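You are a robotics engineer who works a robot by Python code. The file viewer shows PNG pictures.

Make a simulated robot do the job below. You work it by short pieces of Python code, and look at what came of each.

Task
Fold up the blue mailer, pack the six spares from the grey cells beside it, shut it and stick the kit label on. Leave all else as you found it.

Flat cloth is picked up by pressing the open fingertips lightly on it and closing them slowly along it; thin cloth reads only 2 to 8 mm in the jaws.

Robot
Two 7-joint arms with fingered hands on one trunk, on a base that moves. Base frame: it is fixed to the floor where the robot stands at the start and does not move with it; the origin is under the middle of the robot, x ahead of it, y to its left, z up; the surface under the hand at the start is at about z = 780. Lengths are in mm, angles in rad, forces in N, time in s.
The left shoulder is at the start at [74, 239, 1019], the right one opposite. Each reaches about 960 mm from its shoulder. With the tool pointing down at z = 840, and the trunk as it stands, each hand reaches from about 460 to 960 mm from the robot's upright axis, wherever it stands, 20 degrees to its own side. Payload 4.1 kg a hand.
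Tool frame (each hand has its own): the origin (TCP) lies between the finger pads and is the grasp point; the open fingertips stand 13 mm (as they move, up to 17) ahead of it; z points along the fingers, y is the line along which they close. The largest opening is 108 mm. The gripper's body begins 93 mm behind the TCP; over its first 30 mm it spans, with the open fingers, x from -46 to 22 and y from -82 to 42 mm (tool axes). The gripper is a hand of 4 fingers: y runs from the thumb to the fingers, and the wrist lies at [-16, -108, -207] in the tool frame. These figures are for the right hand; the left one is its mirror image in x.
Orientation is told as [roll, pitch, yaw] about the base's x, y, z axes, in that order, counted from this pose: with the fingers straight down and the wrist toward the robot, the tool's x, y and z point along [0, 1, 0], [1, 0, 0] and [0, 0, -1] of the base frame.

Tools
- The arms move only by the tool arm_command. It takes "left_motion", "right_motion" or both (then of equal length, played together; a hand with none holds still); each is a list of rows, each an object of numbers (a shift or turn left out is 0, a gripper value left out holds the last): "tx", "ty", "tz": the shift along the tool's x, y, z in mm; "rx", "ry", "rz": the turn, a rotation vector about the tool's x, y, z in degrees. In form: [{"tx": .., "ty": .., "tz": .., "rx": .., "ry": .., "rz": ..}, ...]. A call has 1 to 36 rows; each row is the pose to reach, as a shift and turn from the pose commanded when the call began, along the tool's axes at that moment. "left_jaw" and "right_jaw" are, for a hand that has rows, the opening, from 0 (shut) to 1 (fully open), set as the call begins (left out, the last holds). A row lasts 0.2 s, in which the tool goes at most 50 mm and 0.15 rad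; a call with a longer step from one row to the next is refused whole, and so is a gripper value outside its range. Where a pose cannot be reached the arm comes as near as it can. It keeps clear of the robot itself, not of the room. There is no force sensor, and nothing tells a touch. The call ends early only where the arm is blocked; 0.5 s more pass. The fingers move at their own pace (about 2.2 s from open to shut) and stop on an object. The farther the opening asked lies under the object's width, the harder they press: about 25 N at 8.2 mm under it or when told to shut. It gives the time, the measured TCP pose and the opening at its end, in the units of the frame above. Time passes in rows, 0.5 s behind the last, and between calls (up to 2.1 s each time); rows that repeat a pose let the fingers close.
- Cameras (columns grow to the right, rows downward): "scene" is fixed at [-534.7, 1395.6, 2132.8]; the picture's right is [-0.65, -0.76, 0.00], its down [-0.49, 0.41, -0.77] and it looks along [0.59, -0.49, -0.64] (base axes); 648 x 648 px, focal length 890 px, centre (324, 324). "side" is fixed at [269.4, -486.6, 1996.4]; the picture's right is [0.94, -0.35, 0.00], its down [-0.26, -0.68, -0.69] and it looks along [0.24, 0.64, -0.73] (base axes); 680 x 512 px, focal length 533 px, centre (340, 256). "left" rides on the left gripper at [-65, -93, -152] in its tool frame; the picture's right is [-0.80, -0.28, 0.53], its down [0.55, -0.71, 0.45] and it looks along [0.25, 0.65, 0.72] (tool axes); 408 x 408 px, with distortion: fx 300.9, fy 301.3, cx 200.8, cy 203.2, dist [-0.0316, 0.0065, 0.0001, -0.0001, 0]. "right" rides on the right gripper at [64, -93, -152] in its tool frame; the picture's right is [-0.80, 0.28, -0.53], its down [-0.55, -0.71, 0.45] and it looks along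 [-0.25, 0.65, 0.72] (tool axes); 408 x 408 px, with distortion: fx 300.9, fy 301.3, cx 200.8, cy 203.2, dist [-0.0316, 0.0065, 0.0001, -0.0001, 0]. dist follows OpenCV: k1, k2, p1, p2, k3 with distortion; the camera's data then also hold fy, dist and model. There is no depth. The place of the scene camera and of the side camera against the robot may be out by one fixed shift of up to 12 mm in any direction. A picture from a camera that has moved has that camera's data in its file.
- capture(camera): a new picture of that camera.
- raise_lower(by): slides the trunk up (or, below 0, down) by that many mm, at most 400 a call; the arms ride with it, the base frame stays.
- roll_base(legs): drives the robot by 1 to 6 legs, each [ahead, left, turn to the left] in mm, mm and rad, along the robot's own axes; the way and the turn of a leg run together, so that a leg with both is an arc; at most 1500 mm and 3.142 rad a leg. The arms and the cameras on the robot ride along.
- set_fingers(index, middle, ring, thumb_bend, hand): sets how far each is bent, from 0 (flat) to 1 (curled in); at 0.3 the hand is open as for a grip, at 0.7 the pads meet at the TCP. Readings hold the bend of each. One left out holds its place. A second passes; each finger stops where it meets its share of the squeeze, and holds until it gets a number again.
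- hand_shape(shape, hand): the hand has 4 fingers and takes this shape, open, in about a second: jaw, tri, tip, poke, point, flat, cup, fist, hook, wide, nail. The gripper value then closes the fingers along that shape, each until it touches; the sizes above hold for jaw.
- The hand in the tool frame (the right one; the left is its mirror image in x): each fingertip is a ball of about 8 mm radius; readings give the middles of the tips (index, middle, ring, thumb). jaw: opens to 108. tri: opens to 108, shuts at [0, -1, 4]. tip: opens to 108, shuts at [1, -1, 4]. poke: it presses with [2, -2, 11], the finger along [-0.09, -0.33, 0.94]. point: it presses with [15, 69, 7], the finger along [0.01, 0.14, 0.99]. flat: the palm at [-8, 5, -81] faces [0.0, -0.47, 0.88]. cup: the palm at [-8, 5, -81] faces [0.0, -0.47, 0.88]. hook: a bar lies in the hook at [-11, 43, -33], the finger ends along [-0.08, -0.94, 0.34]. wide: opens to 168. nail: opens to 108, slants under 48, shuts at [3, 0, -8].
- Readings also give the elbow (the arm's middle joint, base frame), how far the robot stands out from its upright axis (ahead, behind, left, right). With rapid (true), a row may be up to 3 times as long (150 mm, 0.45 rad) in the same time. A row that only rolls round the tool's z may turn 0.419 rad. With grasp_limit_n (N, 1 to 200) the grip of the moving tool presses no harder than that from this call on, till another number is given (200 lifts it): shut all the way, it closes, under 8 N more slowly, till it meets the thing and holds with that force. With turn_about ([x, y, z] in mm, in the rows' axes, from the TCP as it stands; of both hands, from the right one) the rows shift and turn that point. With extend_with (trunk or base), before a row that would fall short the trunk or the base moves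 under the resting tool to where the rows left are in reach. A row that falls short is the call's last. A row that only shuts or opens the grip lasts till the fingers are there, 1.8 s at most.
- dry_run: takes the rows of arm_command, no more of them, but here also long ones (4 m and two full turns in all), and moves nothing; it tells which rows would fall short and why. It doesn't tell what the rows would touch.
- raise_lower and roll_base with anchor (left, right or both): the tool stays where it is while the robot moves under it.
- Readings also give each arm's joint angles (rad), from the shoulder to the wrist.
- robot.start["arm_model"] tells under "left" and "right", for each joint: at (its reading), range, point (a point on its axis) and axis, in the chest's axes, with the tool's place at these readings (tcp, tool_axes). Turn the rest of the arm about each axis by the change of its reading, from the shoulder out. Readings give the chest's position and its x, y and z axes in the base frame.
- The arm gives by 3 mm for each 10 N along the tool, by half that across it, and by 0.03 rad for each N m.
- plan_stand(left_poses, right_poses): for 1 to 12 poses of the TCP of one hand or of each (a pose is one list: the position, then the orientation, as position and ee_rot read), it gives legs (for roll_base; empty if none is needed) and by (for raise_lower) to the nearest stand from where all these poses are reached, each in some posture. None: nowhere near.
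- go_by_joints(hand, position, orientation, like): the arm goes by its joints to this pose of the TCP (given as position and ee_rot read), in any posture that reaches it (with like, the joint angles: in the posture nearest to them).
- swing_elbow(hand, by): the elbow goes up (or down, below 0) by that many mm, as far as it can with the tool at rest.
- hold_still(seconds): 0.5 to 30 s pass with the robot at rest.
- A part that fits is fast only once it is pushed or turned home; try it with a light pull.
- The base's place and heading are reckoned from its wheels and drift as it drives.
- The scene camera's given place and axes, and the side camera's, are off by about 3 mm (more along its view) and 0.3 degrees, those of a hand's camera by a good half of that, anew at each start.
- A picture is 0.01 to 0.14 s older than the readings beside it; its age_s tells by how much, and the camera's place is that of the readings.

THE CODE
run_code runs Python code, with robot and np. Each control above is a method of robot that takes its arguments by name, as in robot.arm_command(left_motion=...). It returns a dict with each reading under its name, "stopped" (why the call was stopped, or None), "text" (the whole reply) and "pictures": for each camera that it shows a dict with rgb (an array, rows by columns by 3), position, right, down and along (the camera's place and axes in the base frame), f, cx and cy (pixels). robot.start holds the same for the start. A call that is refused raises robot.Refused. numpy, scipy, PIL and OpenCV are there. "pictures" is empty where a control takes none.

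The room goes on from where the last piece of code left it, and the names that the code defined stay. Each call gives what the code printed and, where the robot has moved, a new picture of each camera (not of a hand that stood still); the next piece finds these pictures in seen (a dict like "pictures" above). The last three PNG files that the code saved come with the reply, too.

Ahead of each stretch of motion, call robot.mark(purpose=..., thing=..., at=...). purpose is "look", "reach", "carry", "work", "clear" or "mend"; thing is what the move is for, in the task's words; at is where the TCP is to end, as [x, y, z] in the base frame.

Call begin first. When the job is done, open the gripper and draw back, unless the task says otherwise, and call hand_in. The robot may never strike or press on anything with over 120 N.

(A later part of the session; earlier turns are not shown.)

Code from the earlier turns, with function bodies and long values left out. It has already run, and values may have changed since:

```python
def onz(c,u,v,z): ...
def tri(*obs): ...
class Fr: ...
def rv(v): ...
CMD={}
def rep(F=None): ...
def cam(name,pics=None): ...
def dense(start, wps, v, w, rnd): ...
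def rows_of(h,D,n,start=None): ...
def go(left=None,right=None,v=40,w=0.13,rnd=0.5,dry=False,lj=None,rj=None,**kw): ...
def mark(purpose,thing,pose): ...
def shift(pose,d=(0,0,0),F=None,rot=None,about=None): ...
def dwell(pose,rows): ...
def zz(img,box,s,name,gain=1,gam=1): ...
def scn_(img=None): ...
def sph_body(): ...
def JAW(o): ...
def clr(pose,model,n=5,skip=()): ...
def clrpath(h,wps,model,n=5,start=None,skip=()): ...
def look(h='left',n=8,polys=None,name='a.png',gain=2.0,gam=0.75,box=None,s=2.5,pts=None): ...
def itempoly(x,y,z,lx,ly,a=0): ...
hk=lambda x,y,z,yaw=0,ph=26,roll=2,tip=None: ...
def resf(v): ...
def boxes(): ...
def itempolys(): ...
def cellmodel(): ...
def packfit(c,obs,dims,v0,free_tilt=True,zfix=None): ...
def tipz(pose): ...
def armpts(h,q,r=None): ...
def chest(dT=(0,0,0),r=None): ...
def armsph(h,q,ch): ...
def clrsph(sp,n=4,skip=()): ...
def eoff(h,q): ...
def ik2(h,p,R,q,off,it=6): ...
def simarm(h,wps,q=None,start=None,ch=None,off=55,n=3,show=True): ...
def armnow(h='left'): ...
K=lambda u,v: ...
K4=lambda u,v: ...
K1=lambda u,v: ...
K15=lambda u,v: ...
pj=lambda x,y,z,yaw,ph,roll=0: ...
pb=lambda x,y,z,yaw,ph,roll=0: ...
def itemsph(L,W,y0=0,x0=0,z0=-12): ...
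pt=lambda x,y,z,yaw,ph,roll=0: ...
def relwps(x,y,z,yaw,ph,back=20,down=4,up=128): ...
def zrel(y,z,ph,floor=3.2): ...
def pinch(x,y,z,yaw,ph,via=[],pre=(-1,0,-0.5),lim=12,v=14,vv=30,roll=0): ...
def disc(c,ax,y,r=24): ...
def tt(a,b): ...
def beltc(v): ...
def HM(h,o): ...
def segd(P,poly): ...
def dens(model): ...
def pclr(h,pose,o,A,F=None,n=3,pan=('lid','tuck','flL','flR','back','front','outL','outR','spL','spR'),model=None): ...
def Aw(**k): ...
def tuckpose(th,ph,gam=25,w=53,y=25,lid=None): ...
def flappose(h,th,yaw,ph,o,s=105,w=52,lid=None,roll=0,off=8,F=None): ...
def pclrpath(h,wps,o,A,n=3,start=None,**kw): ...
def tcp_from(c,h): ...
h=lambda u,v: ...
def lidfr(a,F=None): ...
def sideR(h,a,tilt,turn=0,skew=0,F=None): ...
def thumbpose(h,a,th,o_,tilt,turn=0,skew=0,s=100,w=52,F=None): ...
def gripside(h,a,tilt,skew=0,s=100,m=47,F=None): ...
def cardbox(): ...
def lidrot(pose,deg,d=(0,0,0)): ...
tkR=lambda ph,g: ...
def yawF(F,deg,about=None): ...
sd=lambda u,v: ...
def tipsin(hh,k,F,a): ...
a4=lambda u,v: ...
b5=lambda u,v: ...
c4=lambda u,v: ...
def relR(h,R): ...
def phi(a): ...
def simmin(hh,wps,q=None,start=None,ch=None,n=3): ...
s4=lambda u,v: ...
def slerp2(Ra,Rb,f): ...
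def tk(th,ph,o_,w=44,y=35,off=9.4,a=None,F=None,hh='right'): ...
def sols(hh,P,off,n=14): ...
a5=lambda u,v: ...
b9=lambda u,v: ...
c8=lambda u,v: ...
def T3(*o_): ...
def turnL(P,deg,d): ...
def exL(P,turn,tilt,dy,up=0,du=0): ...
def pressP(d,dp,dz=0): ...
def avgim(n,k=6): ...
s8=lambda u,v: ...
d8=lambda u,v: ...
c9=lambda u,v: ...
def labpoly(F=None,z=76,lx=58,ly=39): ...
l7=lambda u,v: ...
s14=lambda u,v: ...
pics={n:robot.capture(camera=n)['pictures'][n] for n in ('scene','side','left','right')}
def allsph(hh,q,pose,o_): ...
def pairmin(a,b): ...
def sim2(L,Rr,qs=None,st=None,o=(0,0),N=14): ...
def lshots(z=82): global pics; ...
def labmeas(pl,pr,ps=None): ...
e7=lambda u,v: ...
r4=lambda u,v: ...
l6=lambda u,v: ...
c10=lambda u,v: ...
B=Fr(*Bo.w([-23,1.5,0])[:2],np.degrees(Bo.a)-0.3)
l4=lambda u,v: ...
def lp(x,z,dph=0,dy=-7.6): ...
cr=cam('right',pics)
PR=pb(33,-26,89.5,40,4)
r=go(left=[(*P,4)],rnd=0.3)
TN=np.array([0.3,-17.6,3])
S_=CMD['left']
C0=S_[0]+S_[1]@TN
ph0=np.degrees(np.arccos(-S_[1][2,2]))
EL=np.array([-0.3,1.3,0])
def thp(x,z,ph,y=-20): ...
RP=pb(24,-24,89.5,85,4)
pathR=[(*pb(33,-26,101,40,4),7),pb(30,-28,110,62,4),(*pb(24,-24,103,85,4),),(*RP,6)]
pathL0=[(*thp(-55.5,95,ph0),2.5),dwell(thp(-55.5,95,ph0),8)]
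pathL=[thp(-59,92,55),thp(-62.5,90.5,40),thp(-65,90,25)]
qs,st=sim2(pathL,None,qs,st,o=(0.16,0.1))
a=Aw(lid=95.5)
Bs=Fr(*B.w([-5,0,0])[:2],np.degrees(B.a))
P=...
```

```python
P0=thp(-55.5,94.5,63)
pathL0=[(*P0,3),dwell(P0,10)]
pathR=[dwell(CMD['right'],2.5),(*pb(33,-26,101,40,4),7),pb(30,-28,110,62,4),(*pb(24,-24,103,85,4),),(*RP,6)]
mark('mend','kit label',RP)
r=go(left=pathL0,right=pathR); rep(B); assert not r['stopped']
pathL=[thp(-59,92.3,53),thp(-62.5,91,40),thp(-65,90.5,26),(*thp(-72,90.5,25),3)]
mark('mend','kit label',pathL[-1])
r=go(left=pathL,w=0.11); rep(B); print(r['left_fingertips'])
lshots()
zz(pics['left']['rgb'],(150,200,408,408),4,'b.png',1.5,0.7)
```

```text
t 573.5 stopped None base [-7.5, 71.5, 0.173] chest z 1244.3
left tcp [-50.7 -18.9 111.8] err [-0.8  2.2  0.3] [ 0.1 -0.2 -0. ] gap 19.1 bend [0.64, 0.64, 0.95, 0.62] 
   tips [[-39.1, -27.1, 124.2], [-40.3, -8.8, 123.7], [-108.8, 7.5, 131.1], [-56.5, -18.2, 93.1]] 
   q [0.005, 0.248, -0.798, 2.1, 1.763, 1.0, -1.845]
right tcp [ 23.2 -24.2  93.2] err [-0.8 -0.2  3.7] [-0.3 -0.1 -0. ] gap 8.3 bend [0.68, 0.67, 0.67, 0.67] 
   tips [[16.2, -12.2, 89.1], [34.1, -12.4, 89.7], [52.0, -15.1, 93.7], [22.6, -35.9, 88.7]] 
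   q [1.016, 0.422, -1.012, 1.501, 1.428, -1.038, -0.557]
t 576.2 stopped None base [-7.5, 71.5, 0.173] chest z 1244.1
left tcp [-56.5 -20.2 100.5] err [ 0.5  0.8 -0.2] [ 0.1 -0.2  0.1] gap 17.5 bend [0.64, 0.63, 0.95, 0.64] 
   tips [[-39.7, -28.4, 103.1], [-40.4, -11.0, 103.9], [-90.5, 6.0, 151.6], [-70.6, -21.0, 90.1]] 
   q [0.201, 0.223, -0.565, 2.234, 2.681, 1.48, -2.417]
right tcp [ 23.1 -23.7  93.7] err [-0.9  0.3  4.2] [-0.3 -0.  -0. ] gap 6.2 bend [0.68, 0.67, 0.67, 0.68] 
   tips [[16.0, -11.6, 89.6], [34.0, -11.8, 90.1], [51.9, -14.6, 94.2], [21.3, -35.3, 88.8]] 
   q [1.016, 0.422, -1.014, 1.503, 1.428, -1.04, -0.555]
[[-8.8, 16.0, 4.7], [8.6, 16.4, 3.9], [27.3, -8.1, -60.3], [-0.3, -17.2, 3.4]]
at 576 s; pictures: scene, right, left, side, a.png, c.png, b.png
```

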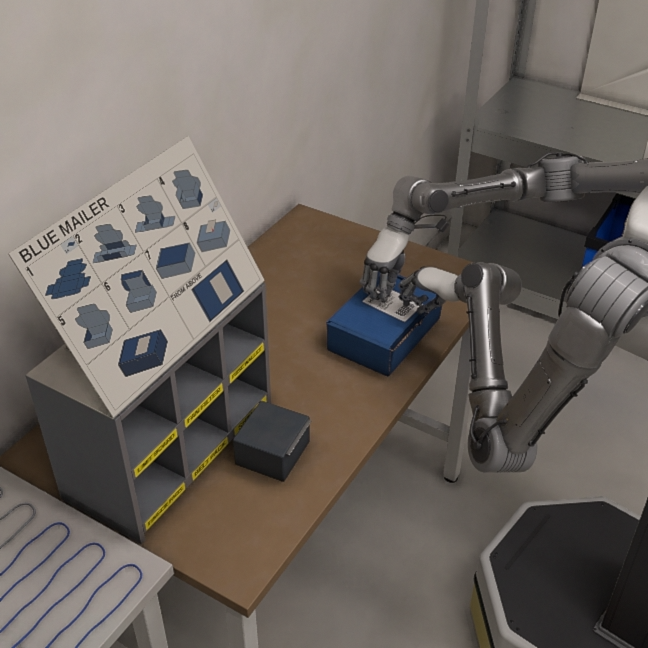

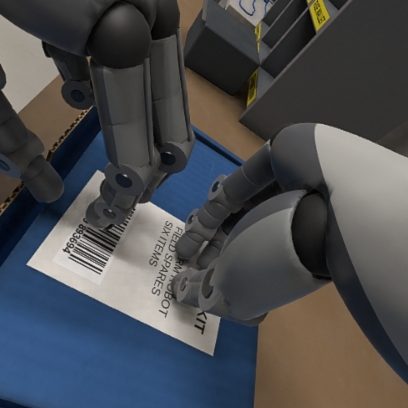

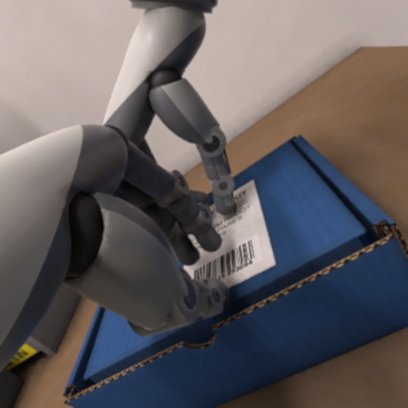

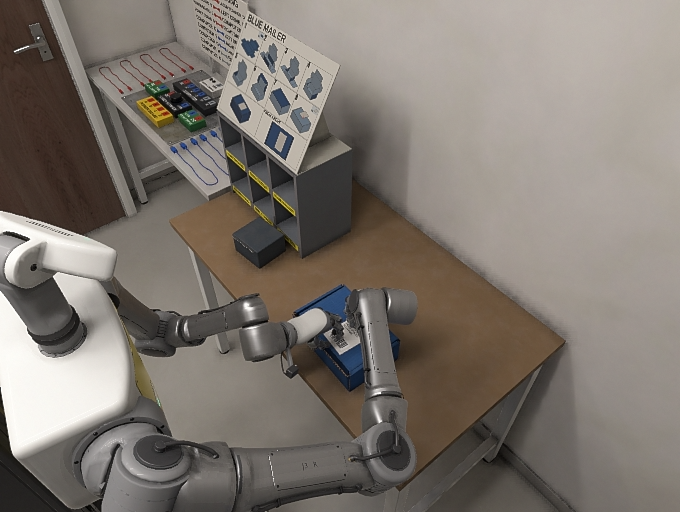

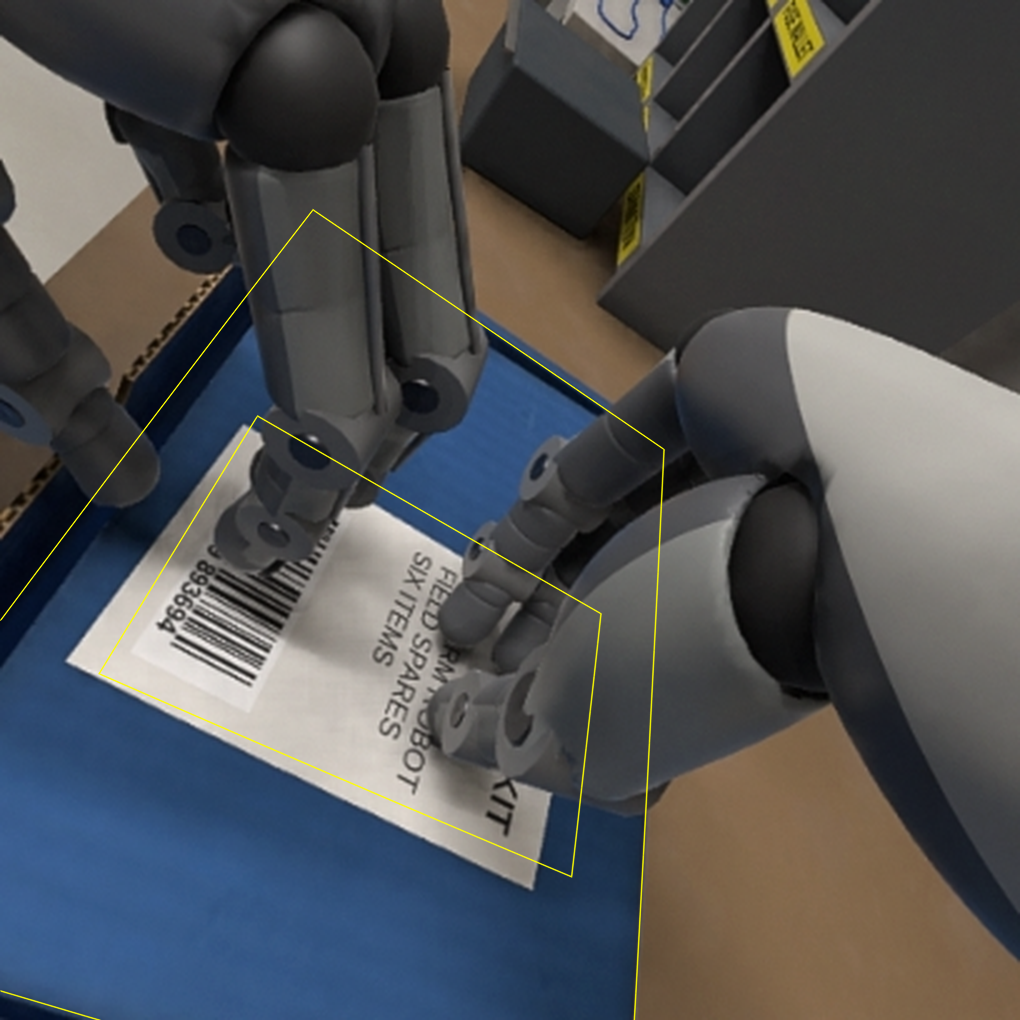

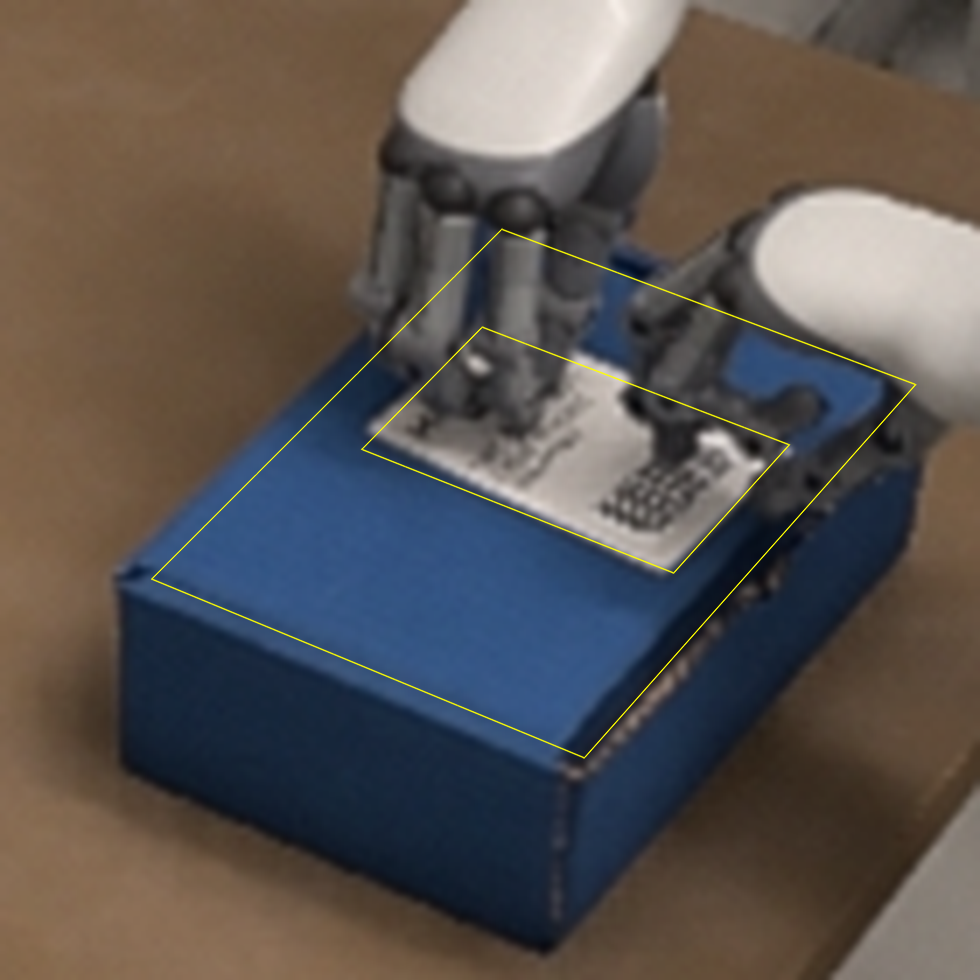

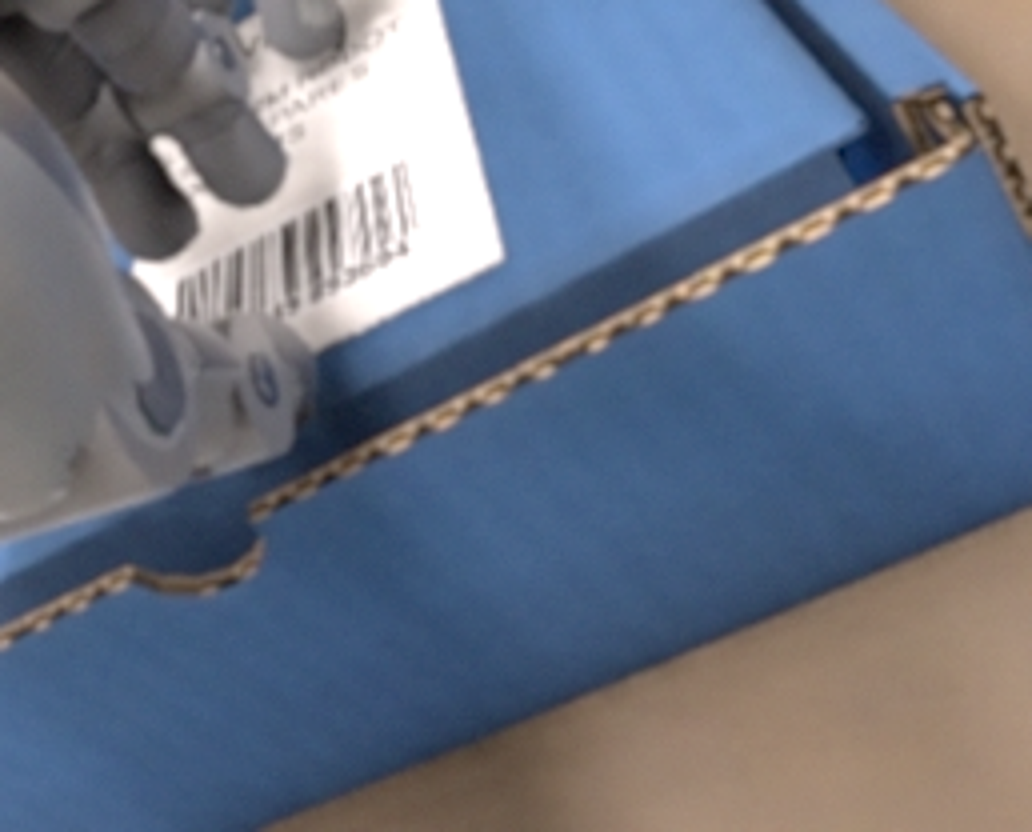

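```python
cl,cr,cs,cc=cam('left',pics),cam('right',pics),cam('side',pics),cam('scene',pics)
X,e=tri((cr,*h(67,660)),(cl,*l4(505,258))); print('near right tri',B.l(X).round(1),e)
X,e=tri((cr,*h(533,888)),(cl,254,179)); print('far right tri',B.l(X).round(1),e)
def onlid(c,uv,zf=77.5,zb=81.5):
    z=80
    for i in range(4):
        P=B.l(onz(c,*uv,780+z)); z=zf+(zb-zf)*(P[0]+73)/158
    return P.round(1)
for nm,uv in (('nearL',(245,425)),('nearR',(67,660)),('farR',(533,888)),('front',(0,665)),('front',(255,315)),('back',(645,830)),('back',(635,1015)),('right',(0,1000)),('left',(485,335)),('left',(585,410))): print('R',nm,onlid(cr,h(*uv)))
for nm,uv in (('nearR',l4(505,258)),('farR',(254,179)),('lidFR',l4(866,120)),('lidBR',(292,139)),('lidFL',(84,378))): print('L',nm,onlid(cl,uv))
zz(pics['left']['rgb'],(40,120,408,408),2.8,'a.png',1.2,0.8)
```

```text
near right tri [-59.5 -56.9  76.5] [array([ 1.3, -1.8]), array([ 1.7, -0.3])]
far right tri [ 54.3 -64.2  80. ] [array([ 0.7, -1.7]), array([ 1.1, -0.2])]
R nearL [-54.4  16.6  78. ]
R nearR [-59.4 -58.5  77.8]
R farR [ 53.5 -65.5  80.7]
R front [-69.  -64.4  77.6]
R front [-68.5  55.6  77.6]
R back [ 85.7 -40.8  81.5]
R back [ 85.7 -83.7  81.5]
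R right [ -40.4 -112.    78.3]
R left [ -0.2 110.4  79.3]
R left [ 46.6 104.9  80.5]
L nearR [-60.5 -56.2  77.8]
L farR [ 53.6 -63.3  80.7]
L lidFR [ -70.6 -108.2   77.6]
L lidBR [  81.4 -112.1   81.4]
L lidFL [-69.7 107.7  77.6]
at 576 s; pictures: a.png
```

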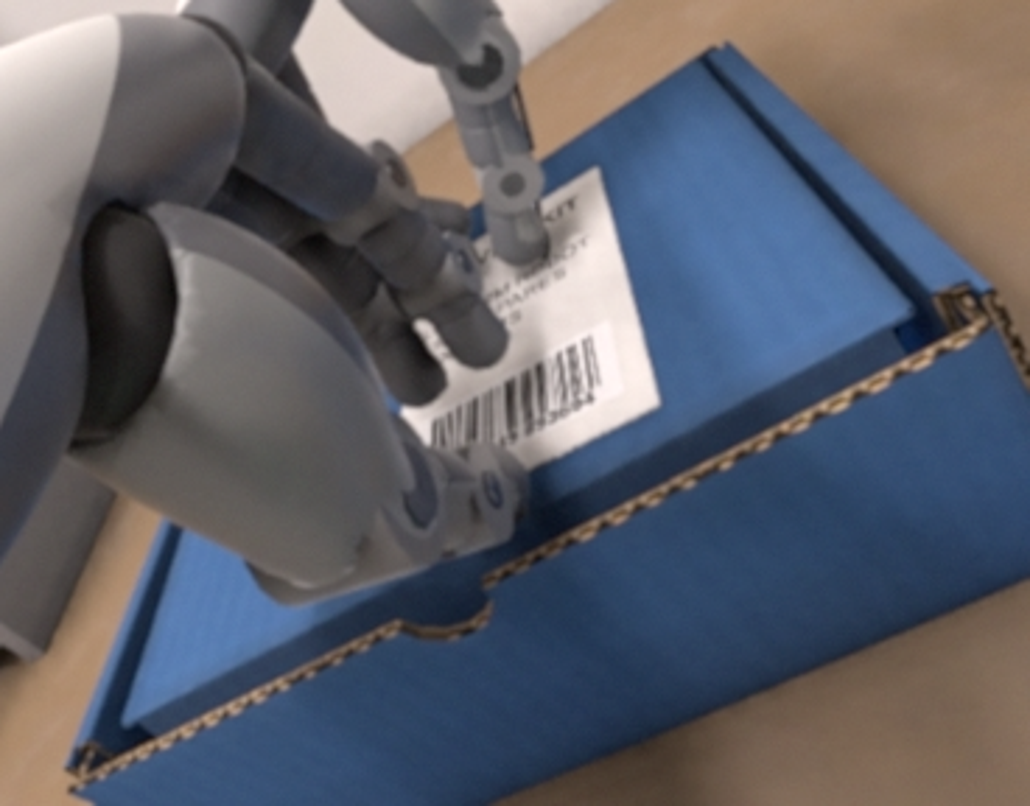

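```python
zl=lambda x: 92.7+(x-45)*0.0245
LB=Fr(*B.w([-0.5,-24.5,0])[:2],np.degrees(B.a)-3.6)
def wp(x,y,dz=0):
    P=B.l(LB.w([x,y,0])); return pb(P[0],P[1],zl(P[0])+dz,82,4)
wipe=[wp(43,15),wp(-47,15),wp(-47,-16),wp(44,-16)]
for yaw,ph in ((-50,20),):
    HL=pb(0,86,88.5,yaw,ph)
    pathL=[pb(-62,-12,116,-4,26),pb(-45,50,124,yaw*0.6,23),(*pb(0,86,108,yaw,ph),),(*HL,6)]
    qs,st=sim2(pathL,None,o=(0.05,0.1))
    sim2(None,wipe,qs,st,o=(0.0,0.1),N=24)
    print(pclr('left',HL,0,Aw(lid=95.5),pan=('lid','spL')))
go(left=pathL,dry=True);
```

```text
pair (35, 'pip', 'prox') end (38, 'pip', 'pip') env (153.5, 'bL', 'wcap') {'left': [1.43, 1.12, -1.97, 2.02, 2.8, 0.41, -1.16], 'right': [1.01, 0.41, -1.01, 1.48, 1.43, -1.03, -0.57]}
pair (23, 'pip', 'pip') end (64, 'pip', 'pip') env (153.5, 'bL', 'wcap') {'left': [1.43, 1.12, -1.97, 2.02, 2.8, 0.41, -1.16], 'right': [1.02, 0.43, -1.0, 1.44, 1.45, -1.02, -0.57]}
[(-5.1, 'lid', 'tht'), (7.4, 'spL', 'tht+')]
rows 13 left hand would fall short: row 3, 4, 5, 6, 7, 8, 9, 10, 11, 12, 13 (row 3: joint 5 at its end (1 is at the shoulder); short by 11.0 mm and 0.087 rad; another posture of the arm reaches the last pose; with extend_with the robot looks for a place from which the rows are in reach)
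left fingertips at the last pose, as now bent (base frame): [[553.0, 335.0, 871.0], [563.0, 350.0, 871.0], [535.0, 390.0, 923.0], [531.0, 360.0, 860.0]]
at 576 s; pictures: scene, side
```

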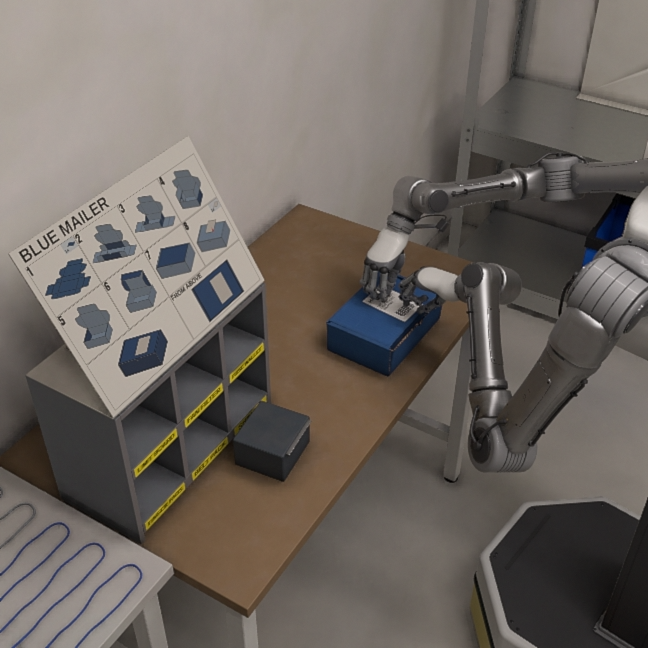

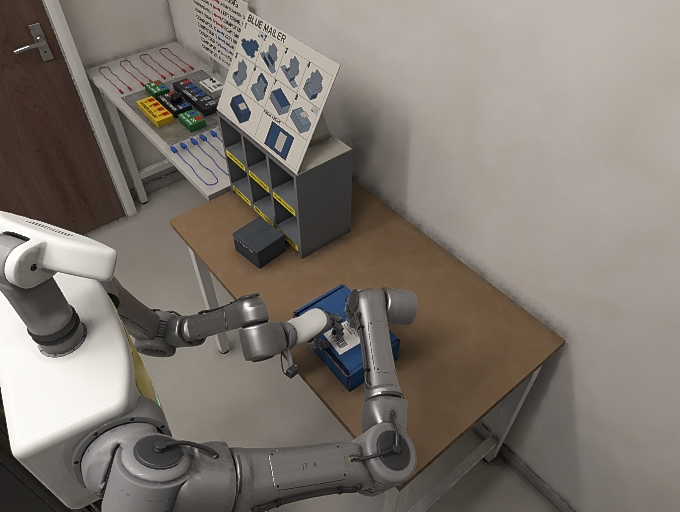

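```python
for yaw,ph in ((-15,50),):
    HL=pb(-2,86,91,yaw,ph)
    pathL=[pb(-62,-10,118,0,31),pb(-45,50,126,yaw*0.4,43),(*pb(-2,86,112,yaw,ph),),(*HL,6)]
    qs,st=sim2(pathL,None,o=(0.05,0.1))
    sim2(None,wipe,qs,st,o=(0.0,0.1),N=24)
    print(pclr('left',HL,0,Aw(lid=95.5),pan=('lid','spL','front')), pclrpath('left',pathL[:3],0.1,Aw(lid=95.5),pan=('lid','spL','front')))
r=robot.dry_run(left_motion=rows_of('left',dense(CMD['left'],pathL,40,0.13,0.5),12)[0]); print(r['text'])
```

```text
pair (39, 'idx', 'pip') end (52, 'dip', 'pip') env (105.1, 'bF', 'wcap') {'left': [0.04, 0.65, -0.48, 2.14, 2.58, 0.64, -2.03], 'right': [1.01, 0.41, -1.01, 1.48, 1.43, -1.03, -0.57]}
pair (34, 'dip+', 'pip') end (78, 'dip', 'pip') env (105.1, 'bF', 'wcap') {'left': [0.04, 0.65, -0.48, 2.14, 2.58, 0.64, -2.03], 'right': [1.02, 0.43, -1.0, 1.44, 1.45, -1.02, -0.57]}
[(-5.5, 'lid', 'tht'), (5.1, 'spL', 'thm'), (9.6, 'front', 'thm+')] [(5.5, 'lid', 'tht'), (10.8, 'front', 'tht+'), (20.1, 'spL', 'thi')]
every row is in reach
left fingertips at the last pose, as now bent (base frame): [[556.0, 343.0, 881.0], [556.0, 361.0, 882.0], [490.0, 377.0, 904.0], [533.0, 351.0, 857.0]]
at 576 s; pictures: scene, side
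```

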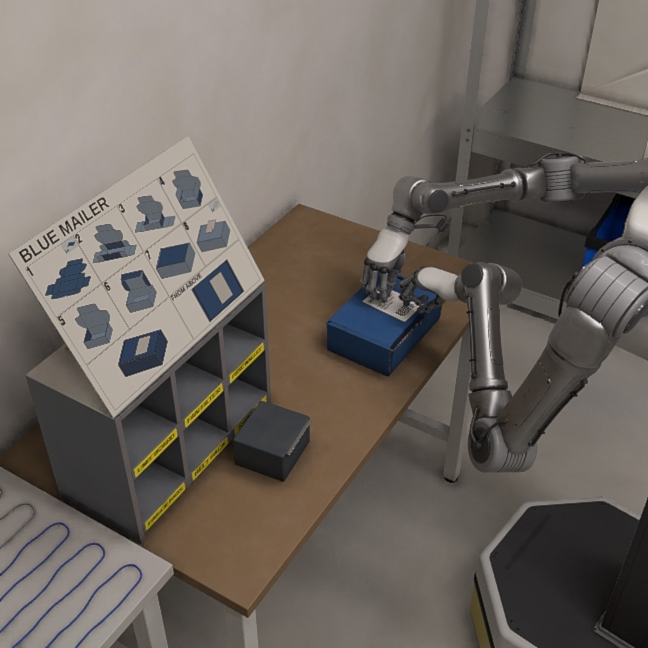

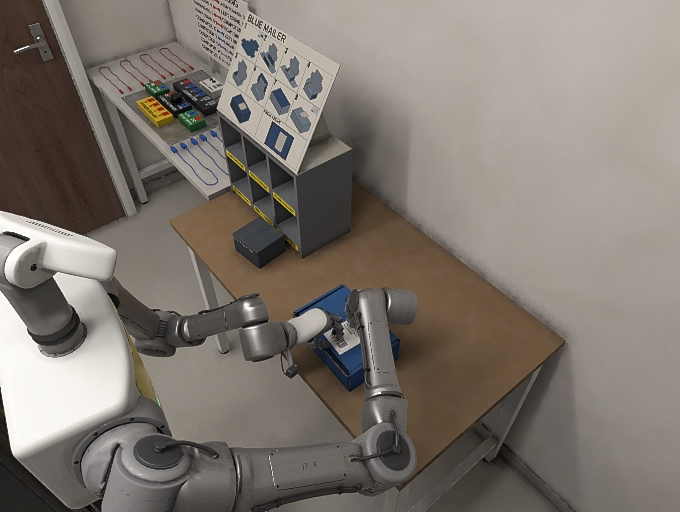

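```python
mark('reach','mailer, to steady it',HL)
r=go(left=pathL,lj=0,grasp_limit_n=30); rep(B); assert not r['stopped']
mark('work','kit label',wipe[-1])
r=go(right=wipe,v=14,rnd=0.6); rep(B)
lshots()
```

```text
t 579.5 stopped None base [-7.5, 71.5, 0.173] chest z 1243.1
left tcp [-2.  86.4 91.8] err [-0.   0.4  0.8] [ 0.2  0.2 -0. ] gap 0.0 bend [0.7, 0.75, 1.0, 0.75] 
   tips [[-1.3, 70.6, 91.7], [-7.6, 99.9, 85.6], [-50.3, 127.0, 134.3], [0.9, 80.7, 101.2]] 
   q [0.042, 0.654, -0.483, 2.15, 2.587, 0.653, -2.035]
right tcp [ 23.5 -22.2  93.9] err [-0.5  1.8  4.4] [-0.4 -0.  -0. ] gap 7.8 bend [0.68, 0.67, 0.67, 0.67] 
   tips [[16.5, -10.2, 89.8], [34.4, -10.4, 90.3], [52.3, -13.1, 94.4], [23.0, -35.4, 89.3]] 
   q [1.016, 0.422, -1.014, 1.501, 1.428, -1.04, -0.555]
t 584.3 stopped None base [-7.5, 71.5, 0.173] chest z 1242.9
left tcp [-2.1 86.5 91.9] err [-0.1  0.5  0.9] [ 0.2  0.2 -0. ] gap 0.0 bend [0.67, 0.73, 0.99, 0.72] 
   tips [[2.9, 71.9, 94.4], [-1.9, 96.6, 87.8], [-47.9, 126.2, 130.7], [1.1, 81.2, 100.6]] 
   q [0.042, 0.654, -0.483, 2.152, 2.587, 0.653, -2.035]
right tcp [ 42.6 -42.9  93.3] err [0.2 0.4 0.7] [-0.2  0.4 -0.1] gap 8.2 bend [0.68, 0.67, 0.67, 0.67] 
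   tips [[36.1, -30.4, 89.3], [54.0, -31.6, 89.7], [71.8, -35.3, 93.6], [40.8, -55.7, 90.1]] 
   q [1.026, 0.438, -1.005, 1.456, 1.449, -1.026, -0.56]
at 587 s; pictures: scene, right, left, side, a.png, b.png, c.png
```

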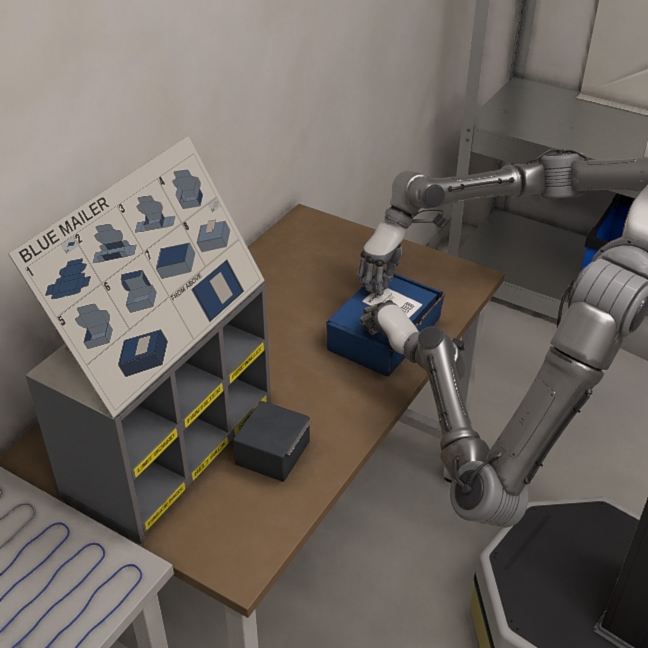

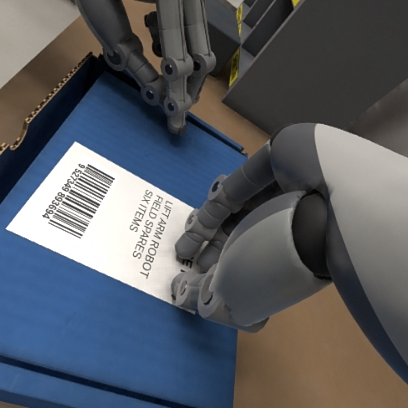

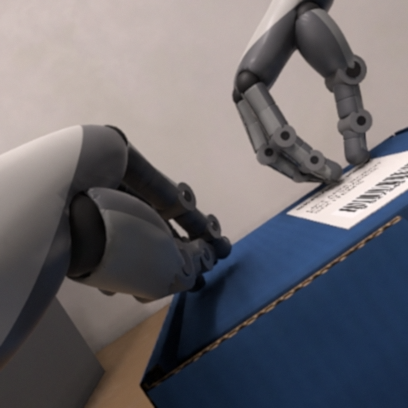

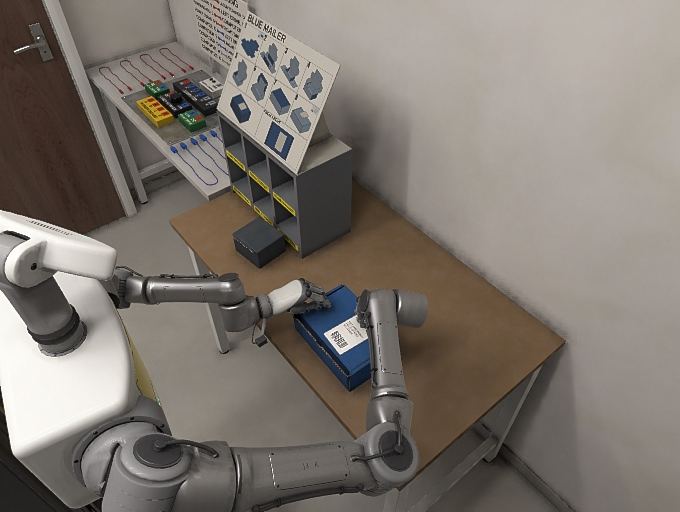

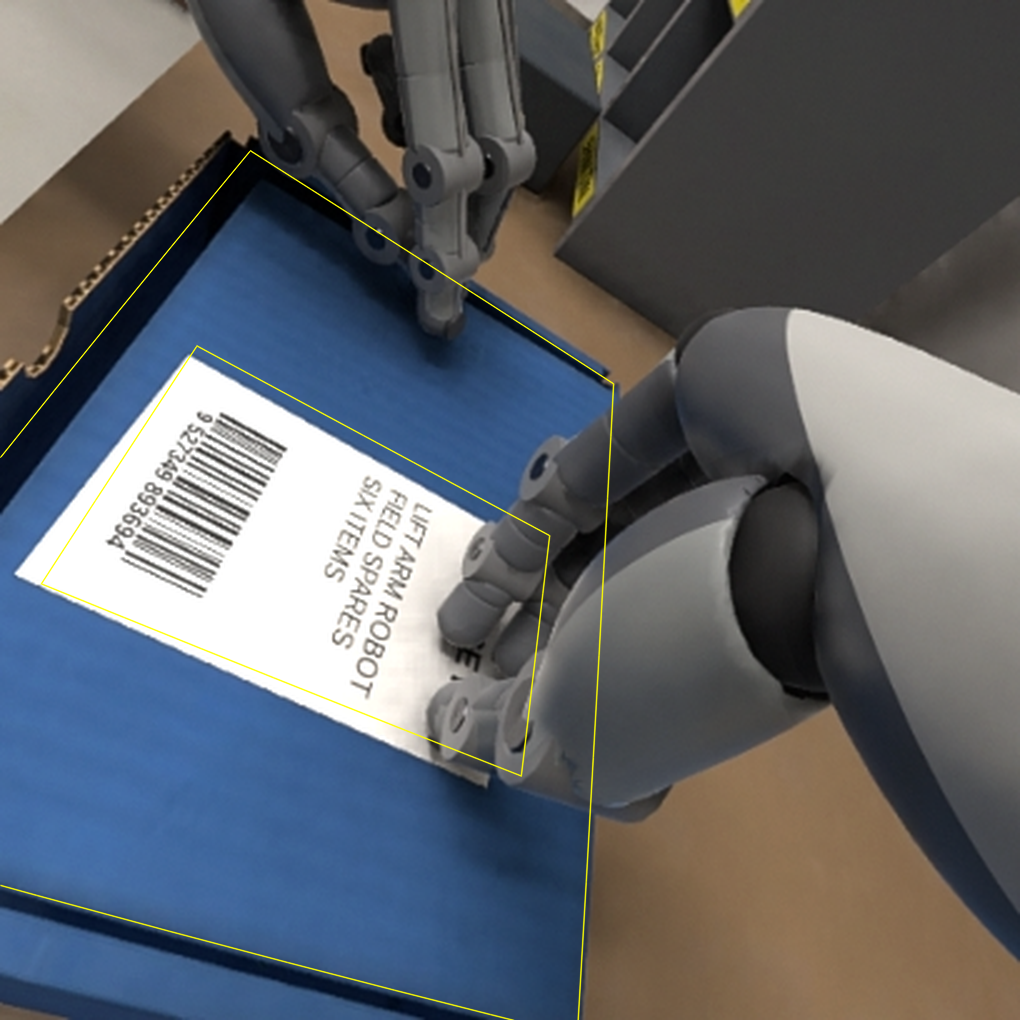

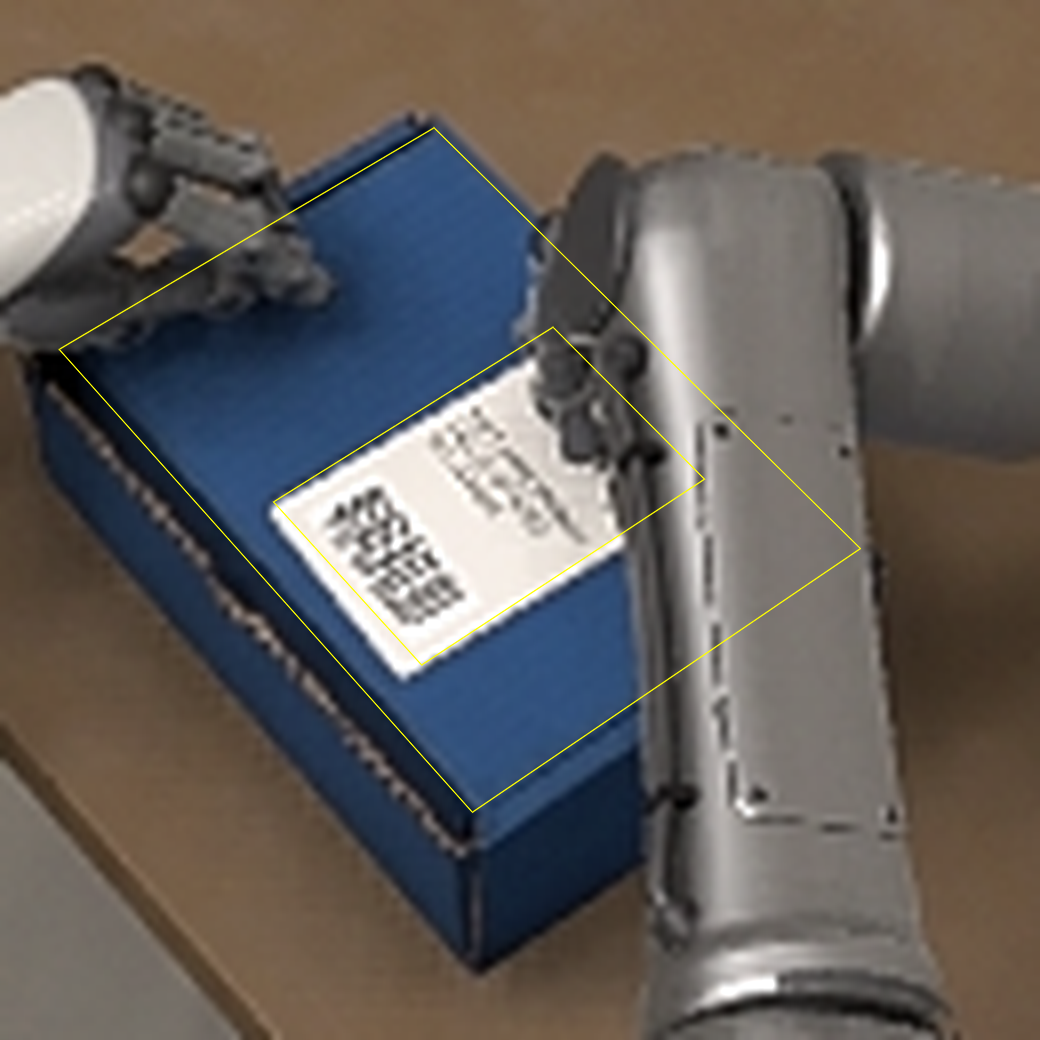

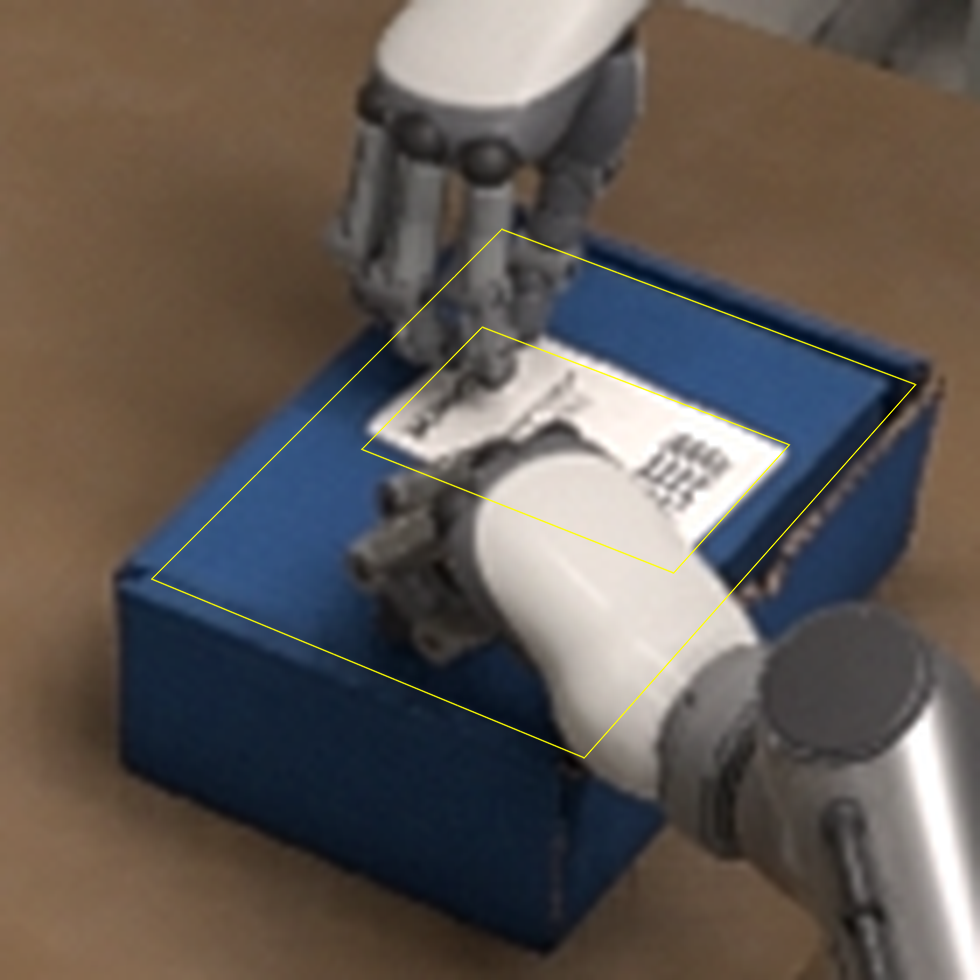

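```python
D1=wp(-43,-16,-2.5); D2=wp(-43,15,-2.5)
pathR=[(*wp(40,-16,9),7),(*wp(-40,-16,10),30),(*D1,6)]
LE=pb(-170,215,190,-10,62)
pathL=[(*shift(CMD['left'],(-4,2,22),B),12),pb(-70,140,160,-13,55),LE]
sim2(pathL,pathR,o=(0.5,0.1))
mark('work','kit label',D1)
r=go(left=pathL,right=pathR,v=35); rep(B); assert not r['stopped']
mark('work','kit label',D2)
r=go(right=[(*wp(-43,-14,6),8),(*wp(-43,13,6),16),(*D2,6)],rnd=0.4); rep(B)
lshots()
```

```text
pair (66, 'idx', 'pip') end (223, 'idx', 'mcp') env (105.3, 'bF', 'wcap') {'left': [-0.68, 0.59, -0.02, 2.5, 2.26, 0.3, -1.81], 'right': [0.91, 0.54, -1.06, 1.8, 1.26, -1.0, -0.32]}
t 590.2 stopped None base [-7.5, 71.5, 0.173] chest z 1244.1
left tcp [-170.1  216.7  190.2] err [-0.1  1.7  0.2] [ 0.2 -0.1  0. ] gap 0.0 bend [0.64, 0.74, 1.0, 0.7] 
   tips [[-164.1, 201.6, 194.9], [-172.0, 227.9, 184.4], [-227.2, 254.0, 216.6], [-167.6, 212.2, 196.4]] 
   q [-0.688, 0.452, 0.124, 2.508, 2.861, 0.098, -2.365]
right tcp [-43.2 -36.9  91.2] err [1.2 0.9 3.2] [-0.2  0.1 -0. ] gap 7.9 bend [0.68, 0.67, 0.67, 0.67] 
   tips [[-49.6, -24.5, 87.2], [-31.7, -25.6, 87.6], [-14.0, -29.3, 91.6], [-44.4, -48.5, 87.4]] 
   q [0.916, 0.546, -1.063, 1.808, 1.269, -0.993, -0.309]
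t 592.4 stopped None base [-7.5, 71.5, 0.173] chest z 1244.1
left tcp [-170.1  216.6  190.4] err [-0.1  1.6  0.4] [ 0.  -0.1 -0.1] gap 0.0 bend [0.65, 0.74, 1.0, 0.71] 
   tips [[-162.0, 203.2, 195.2], [-172.0, 228.2, 184.9], [-226.3, 254.2, 216.3], [-167.5, 212.7, 195.5]] 
   q [-0.688, 0.452, 0.124, 2.51, 2.861, 0.099, -2.365]
right tcp [-43.4  -5.3  92.1] err [-1.   1.6  4. ] [-0.1  0.1 -0. ] gap 8.0 bend [0.68, 0.67, 0.67, 0.67] 
   tips [[-49.9, 7.1, 88.1], [-31.9, 6.0, 88.5], [-14.2, 2.3, 92.5], [-45.9, -18.1, 88.4]] 
   q [0.937, 0.48, -1.082, 1.773, 1.229, -0.995, -0.265]
at 595 s; pictures: scene, right, left, side, a.png, b.png, c.png
```

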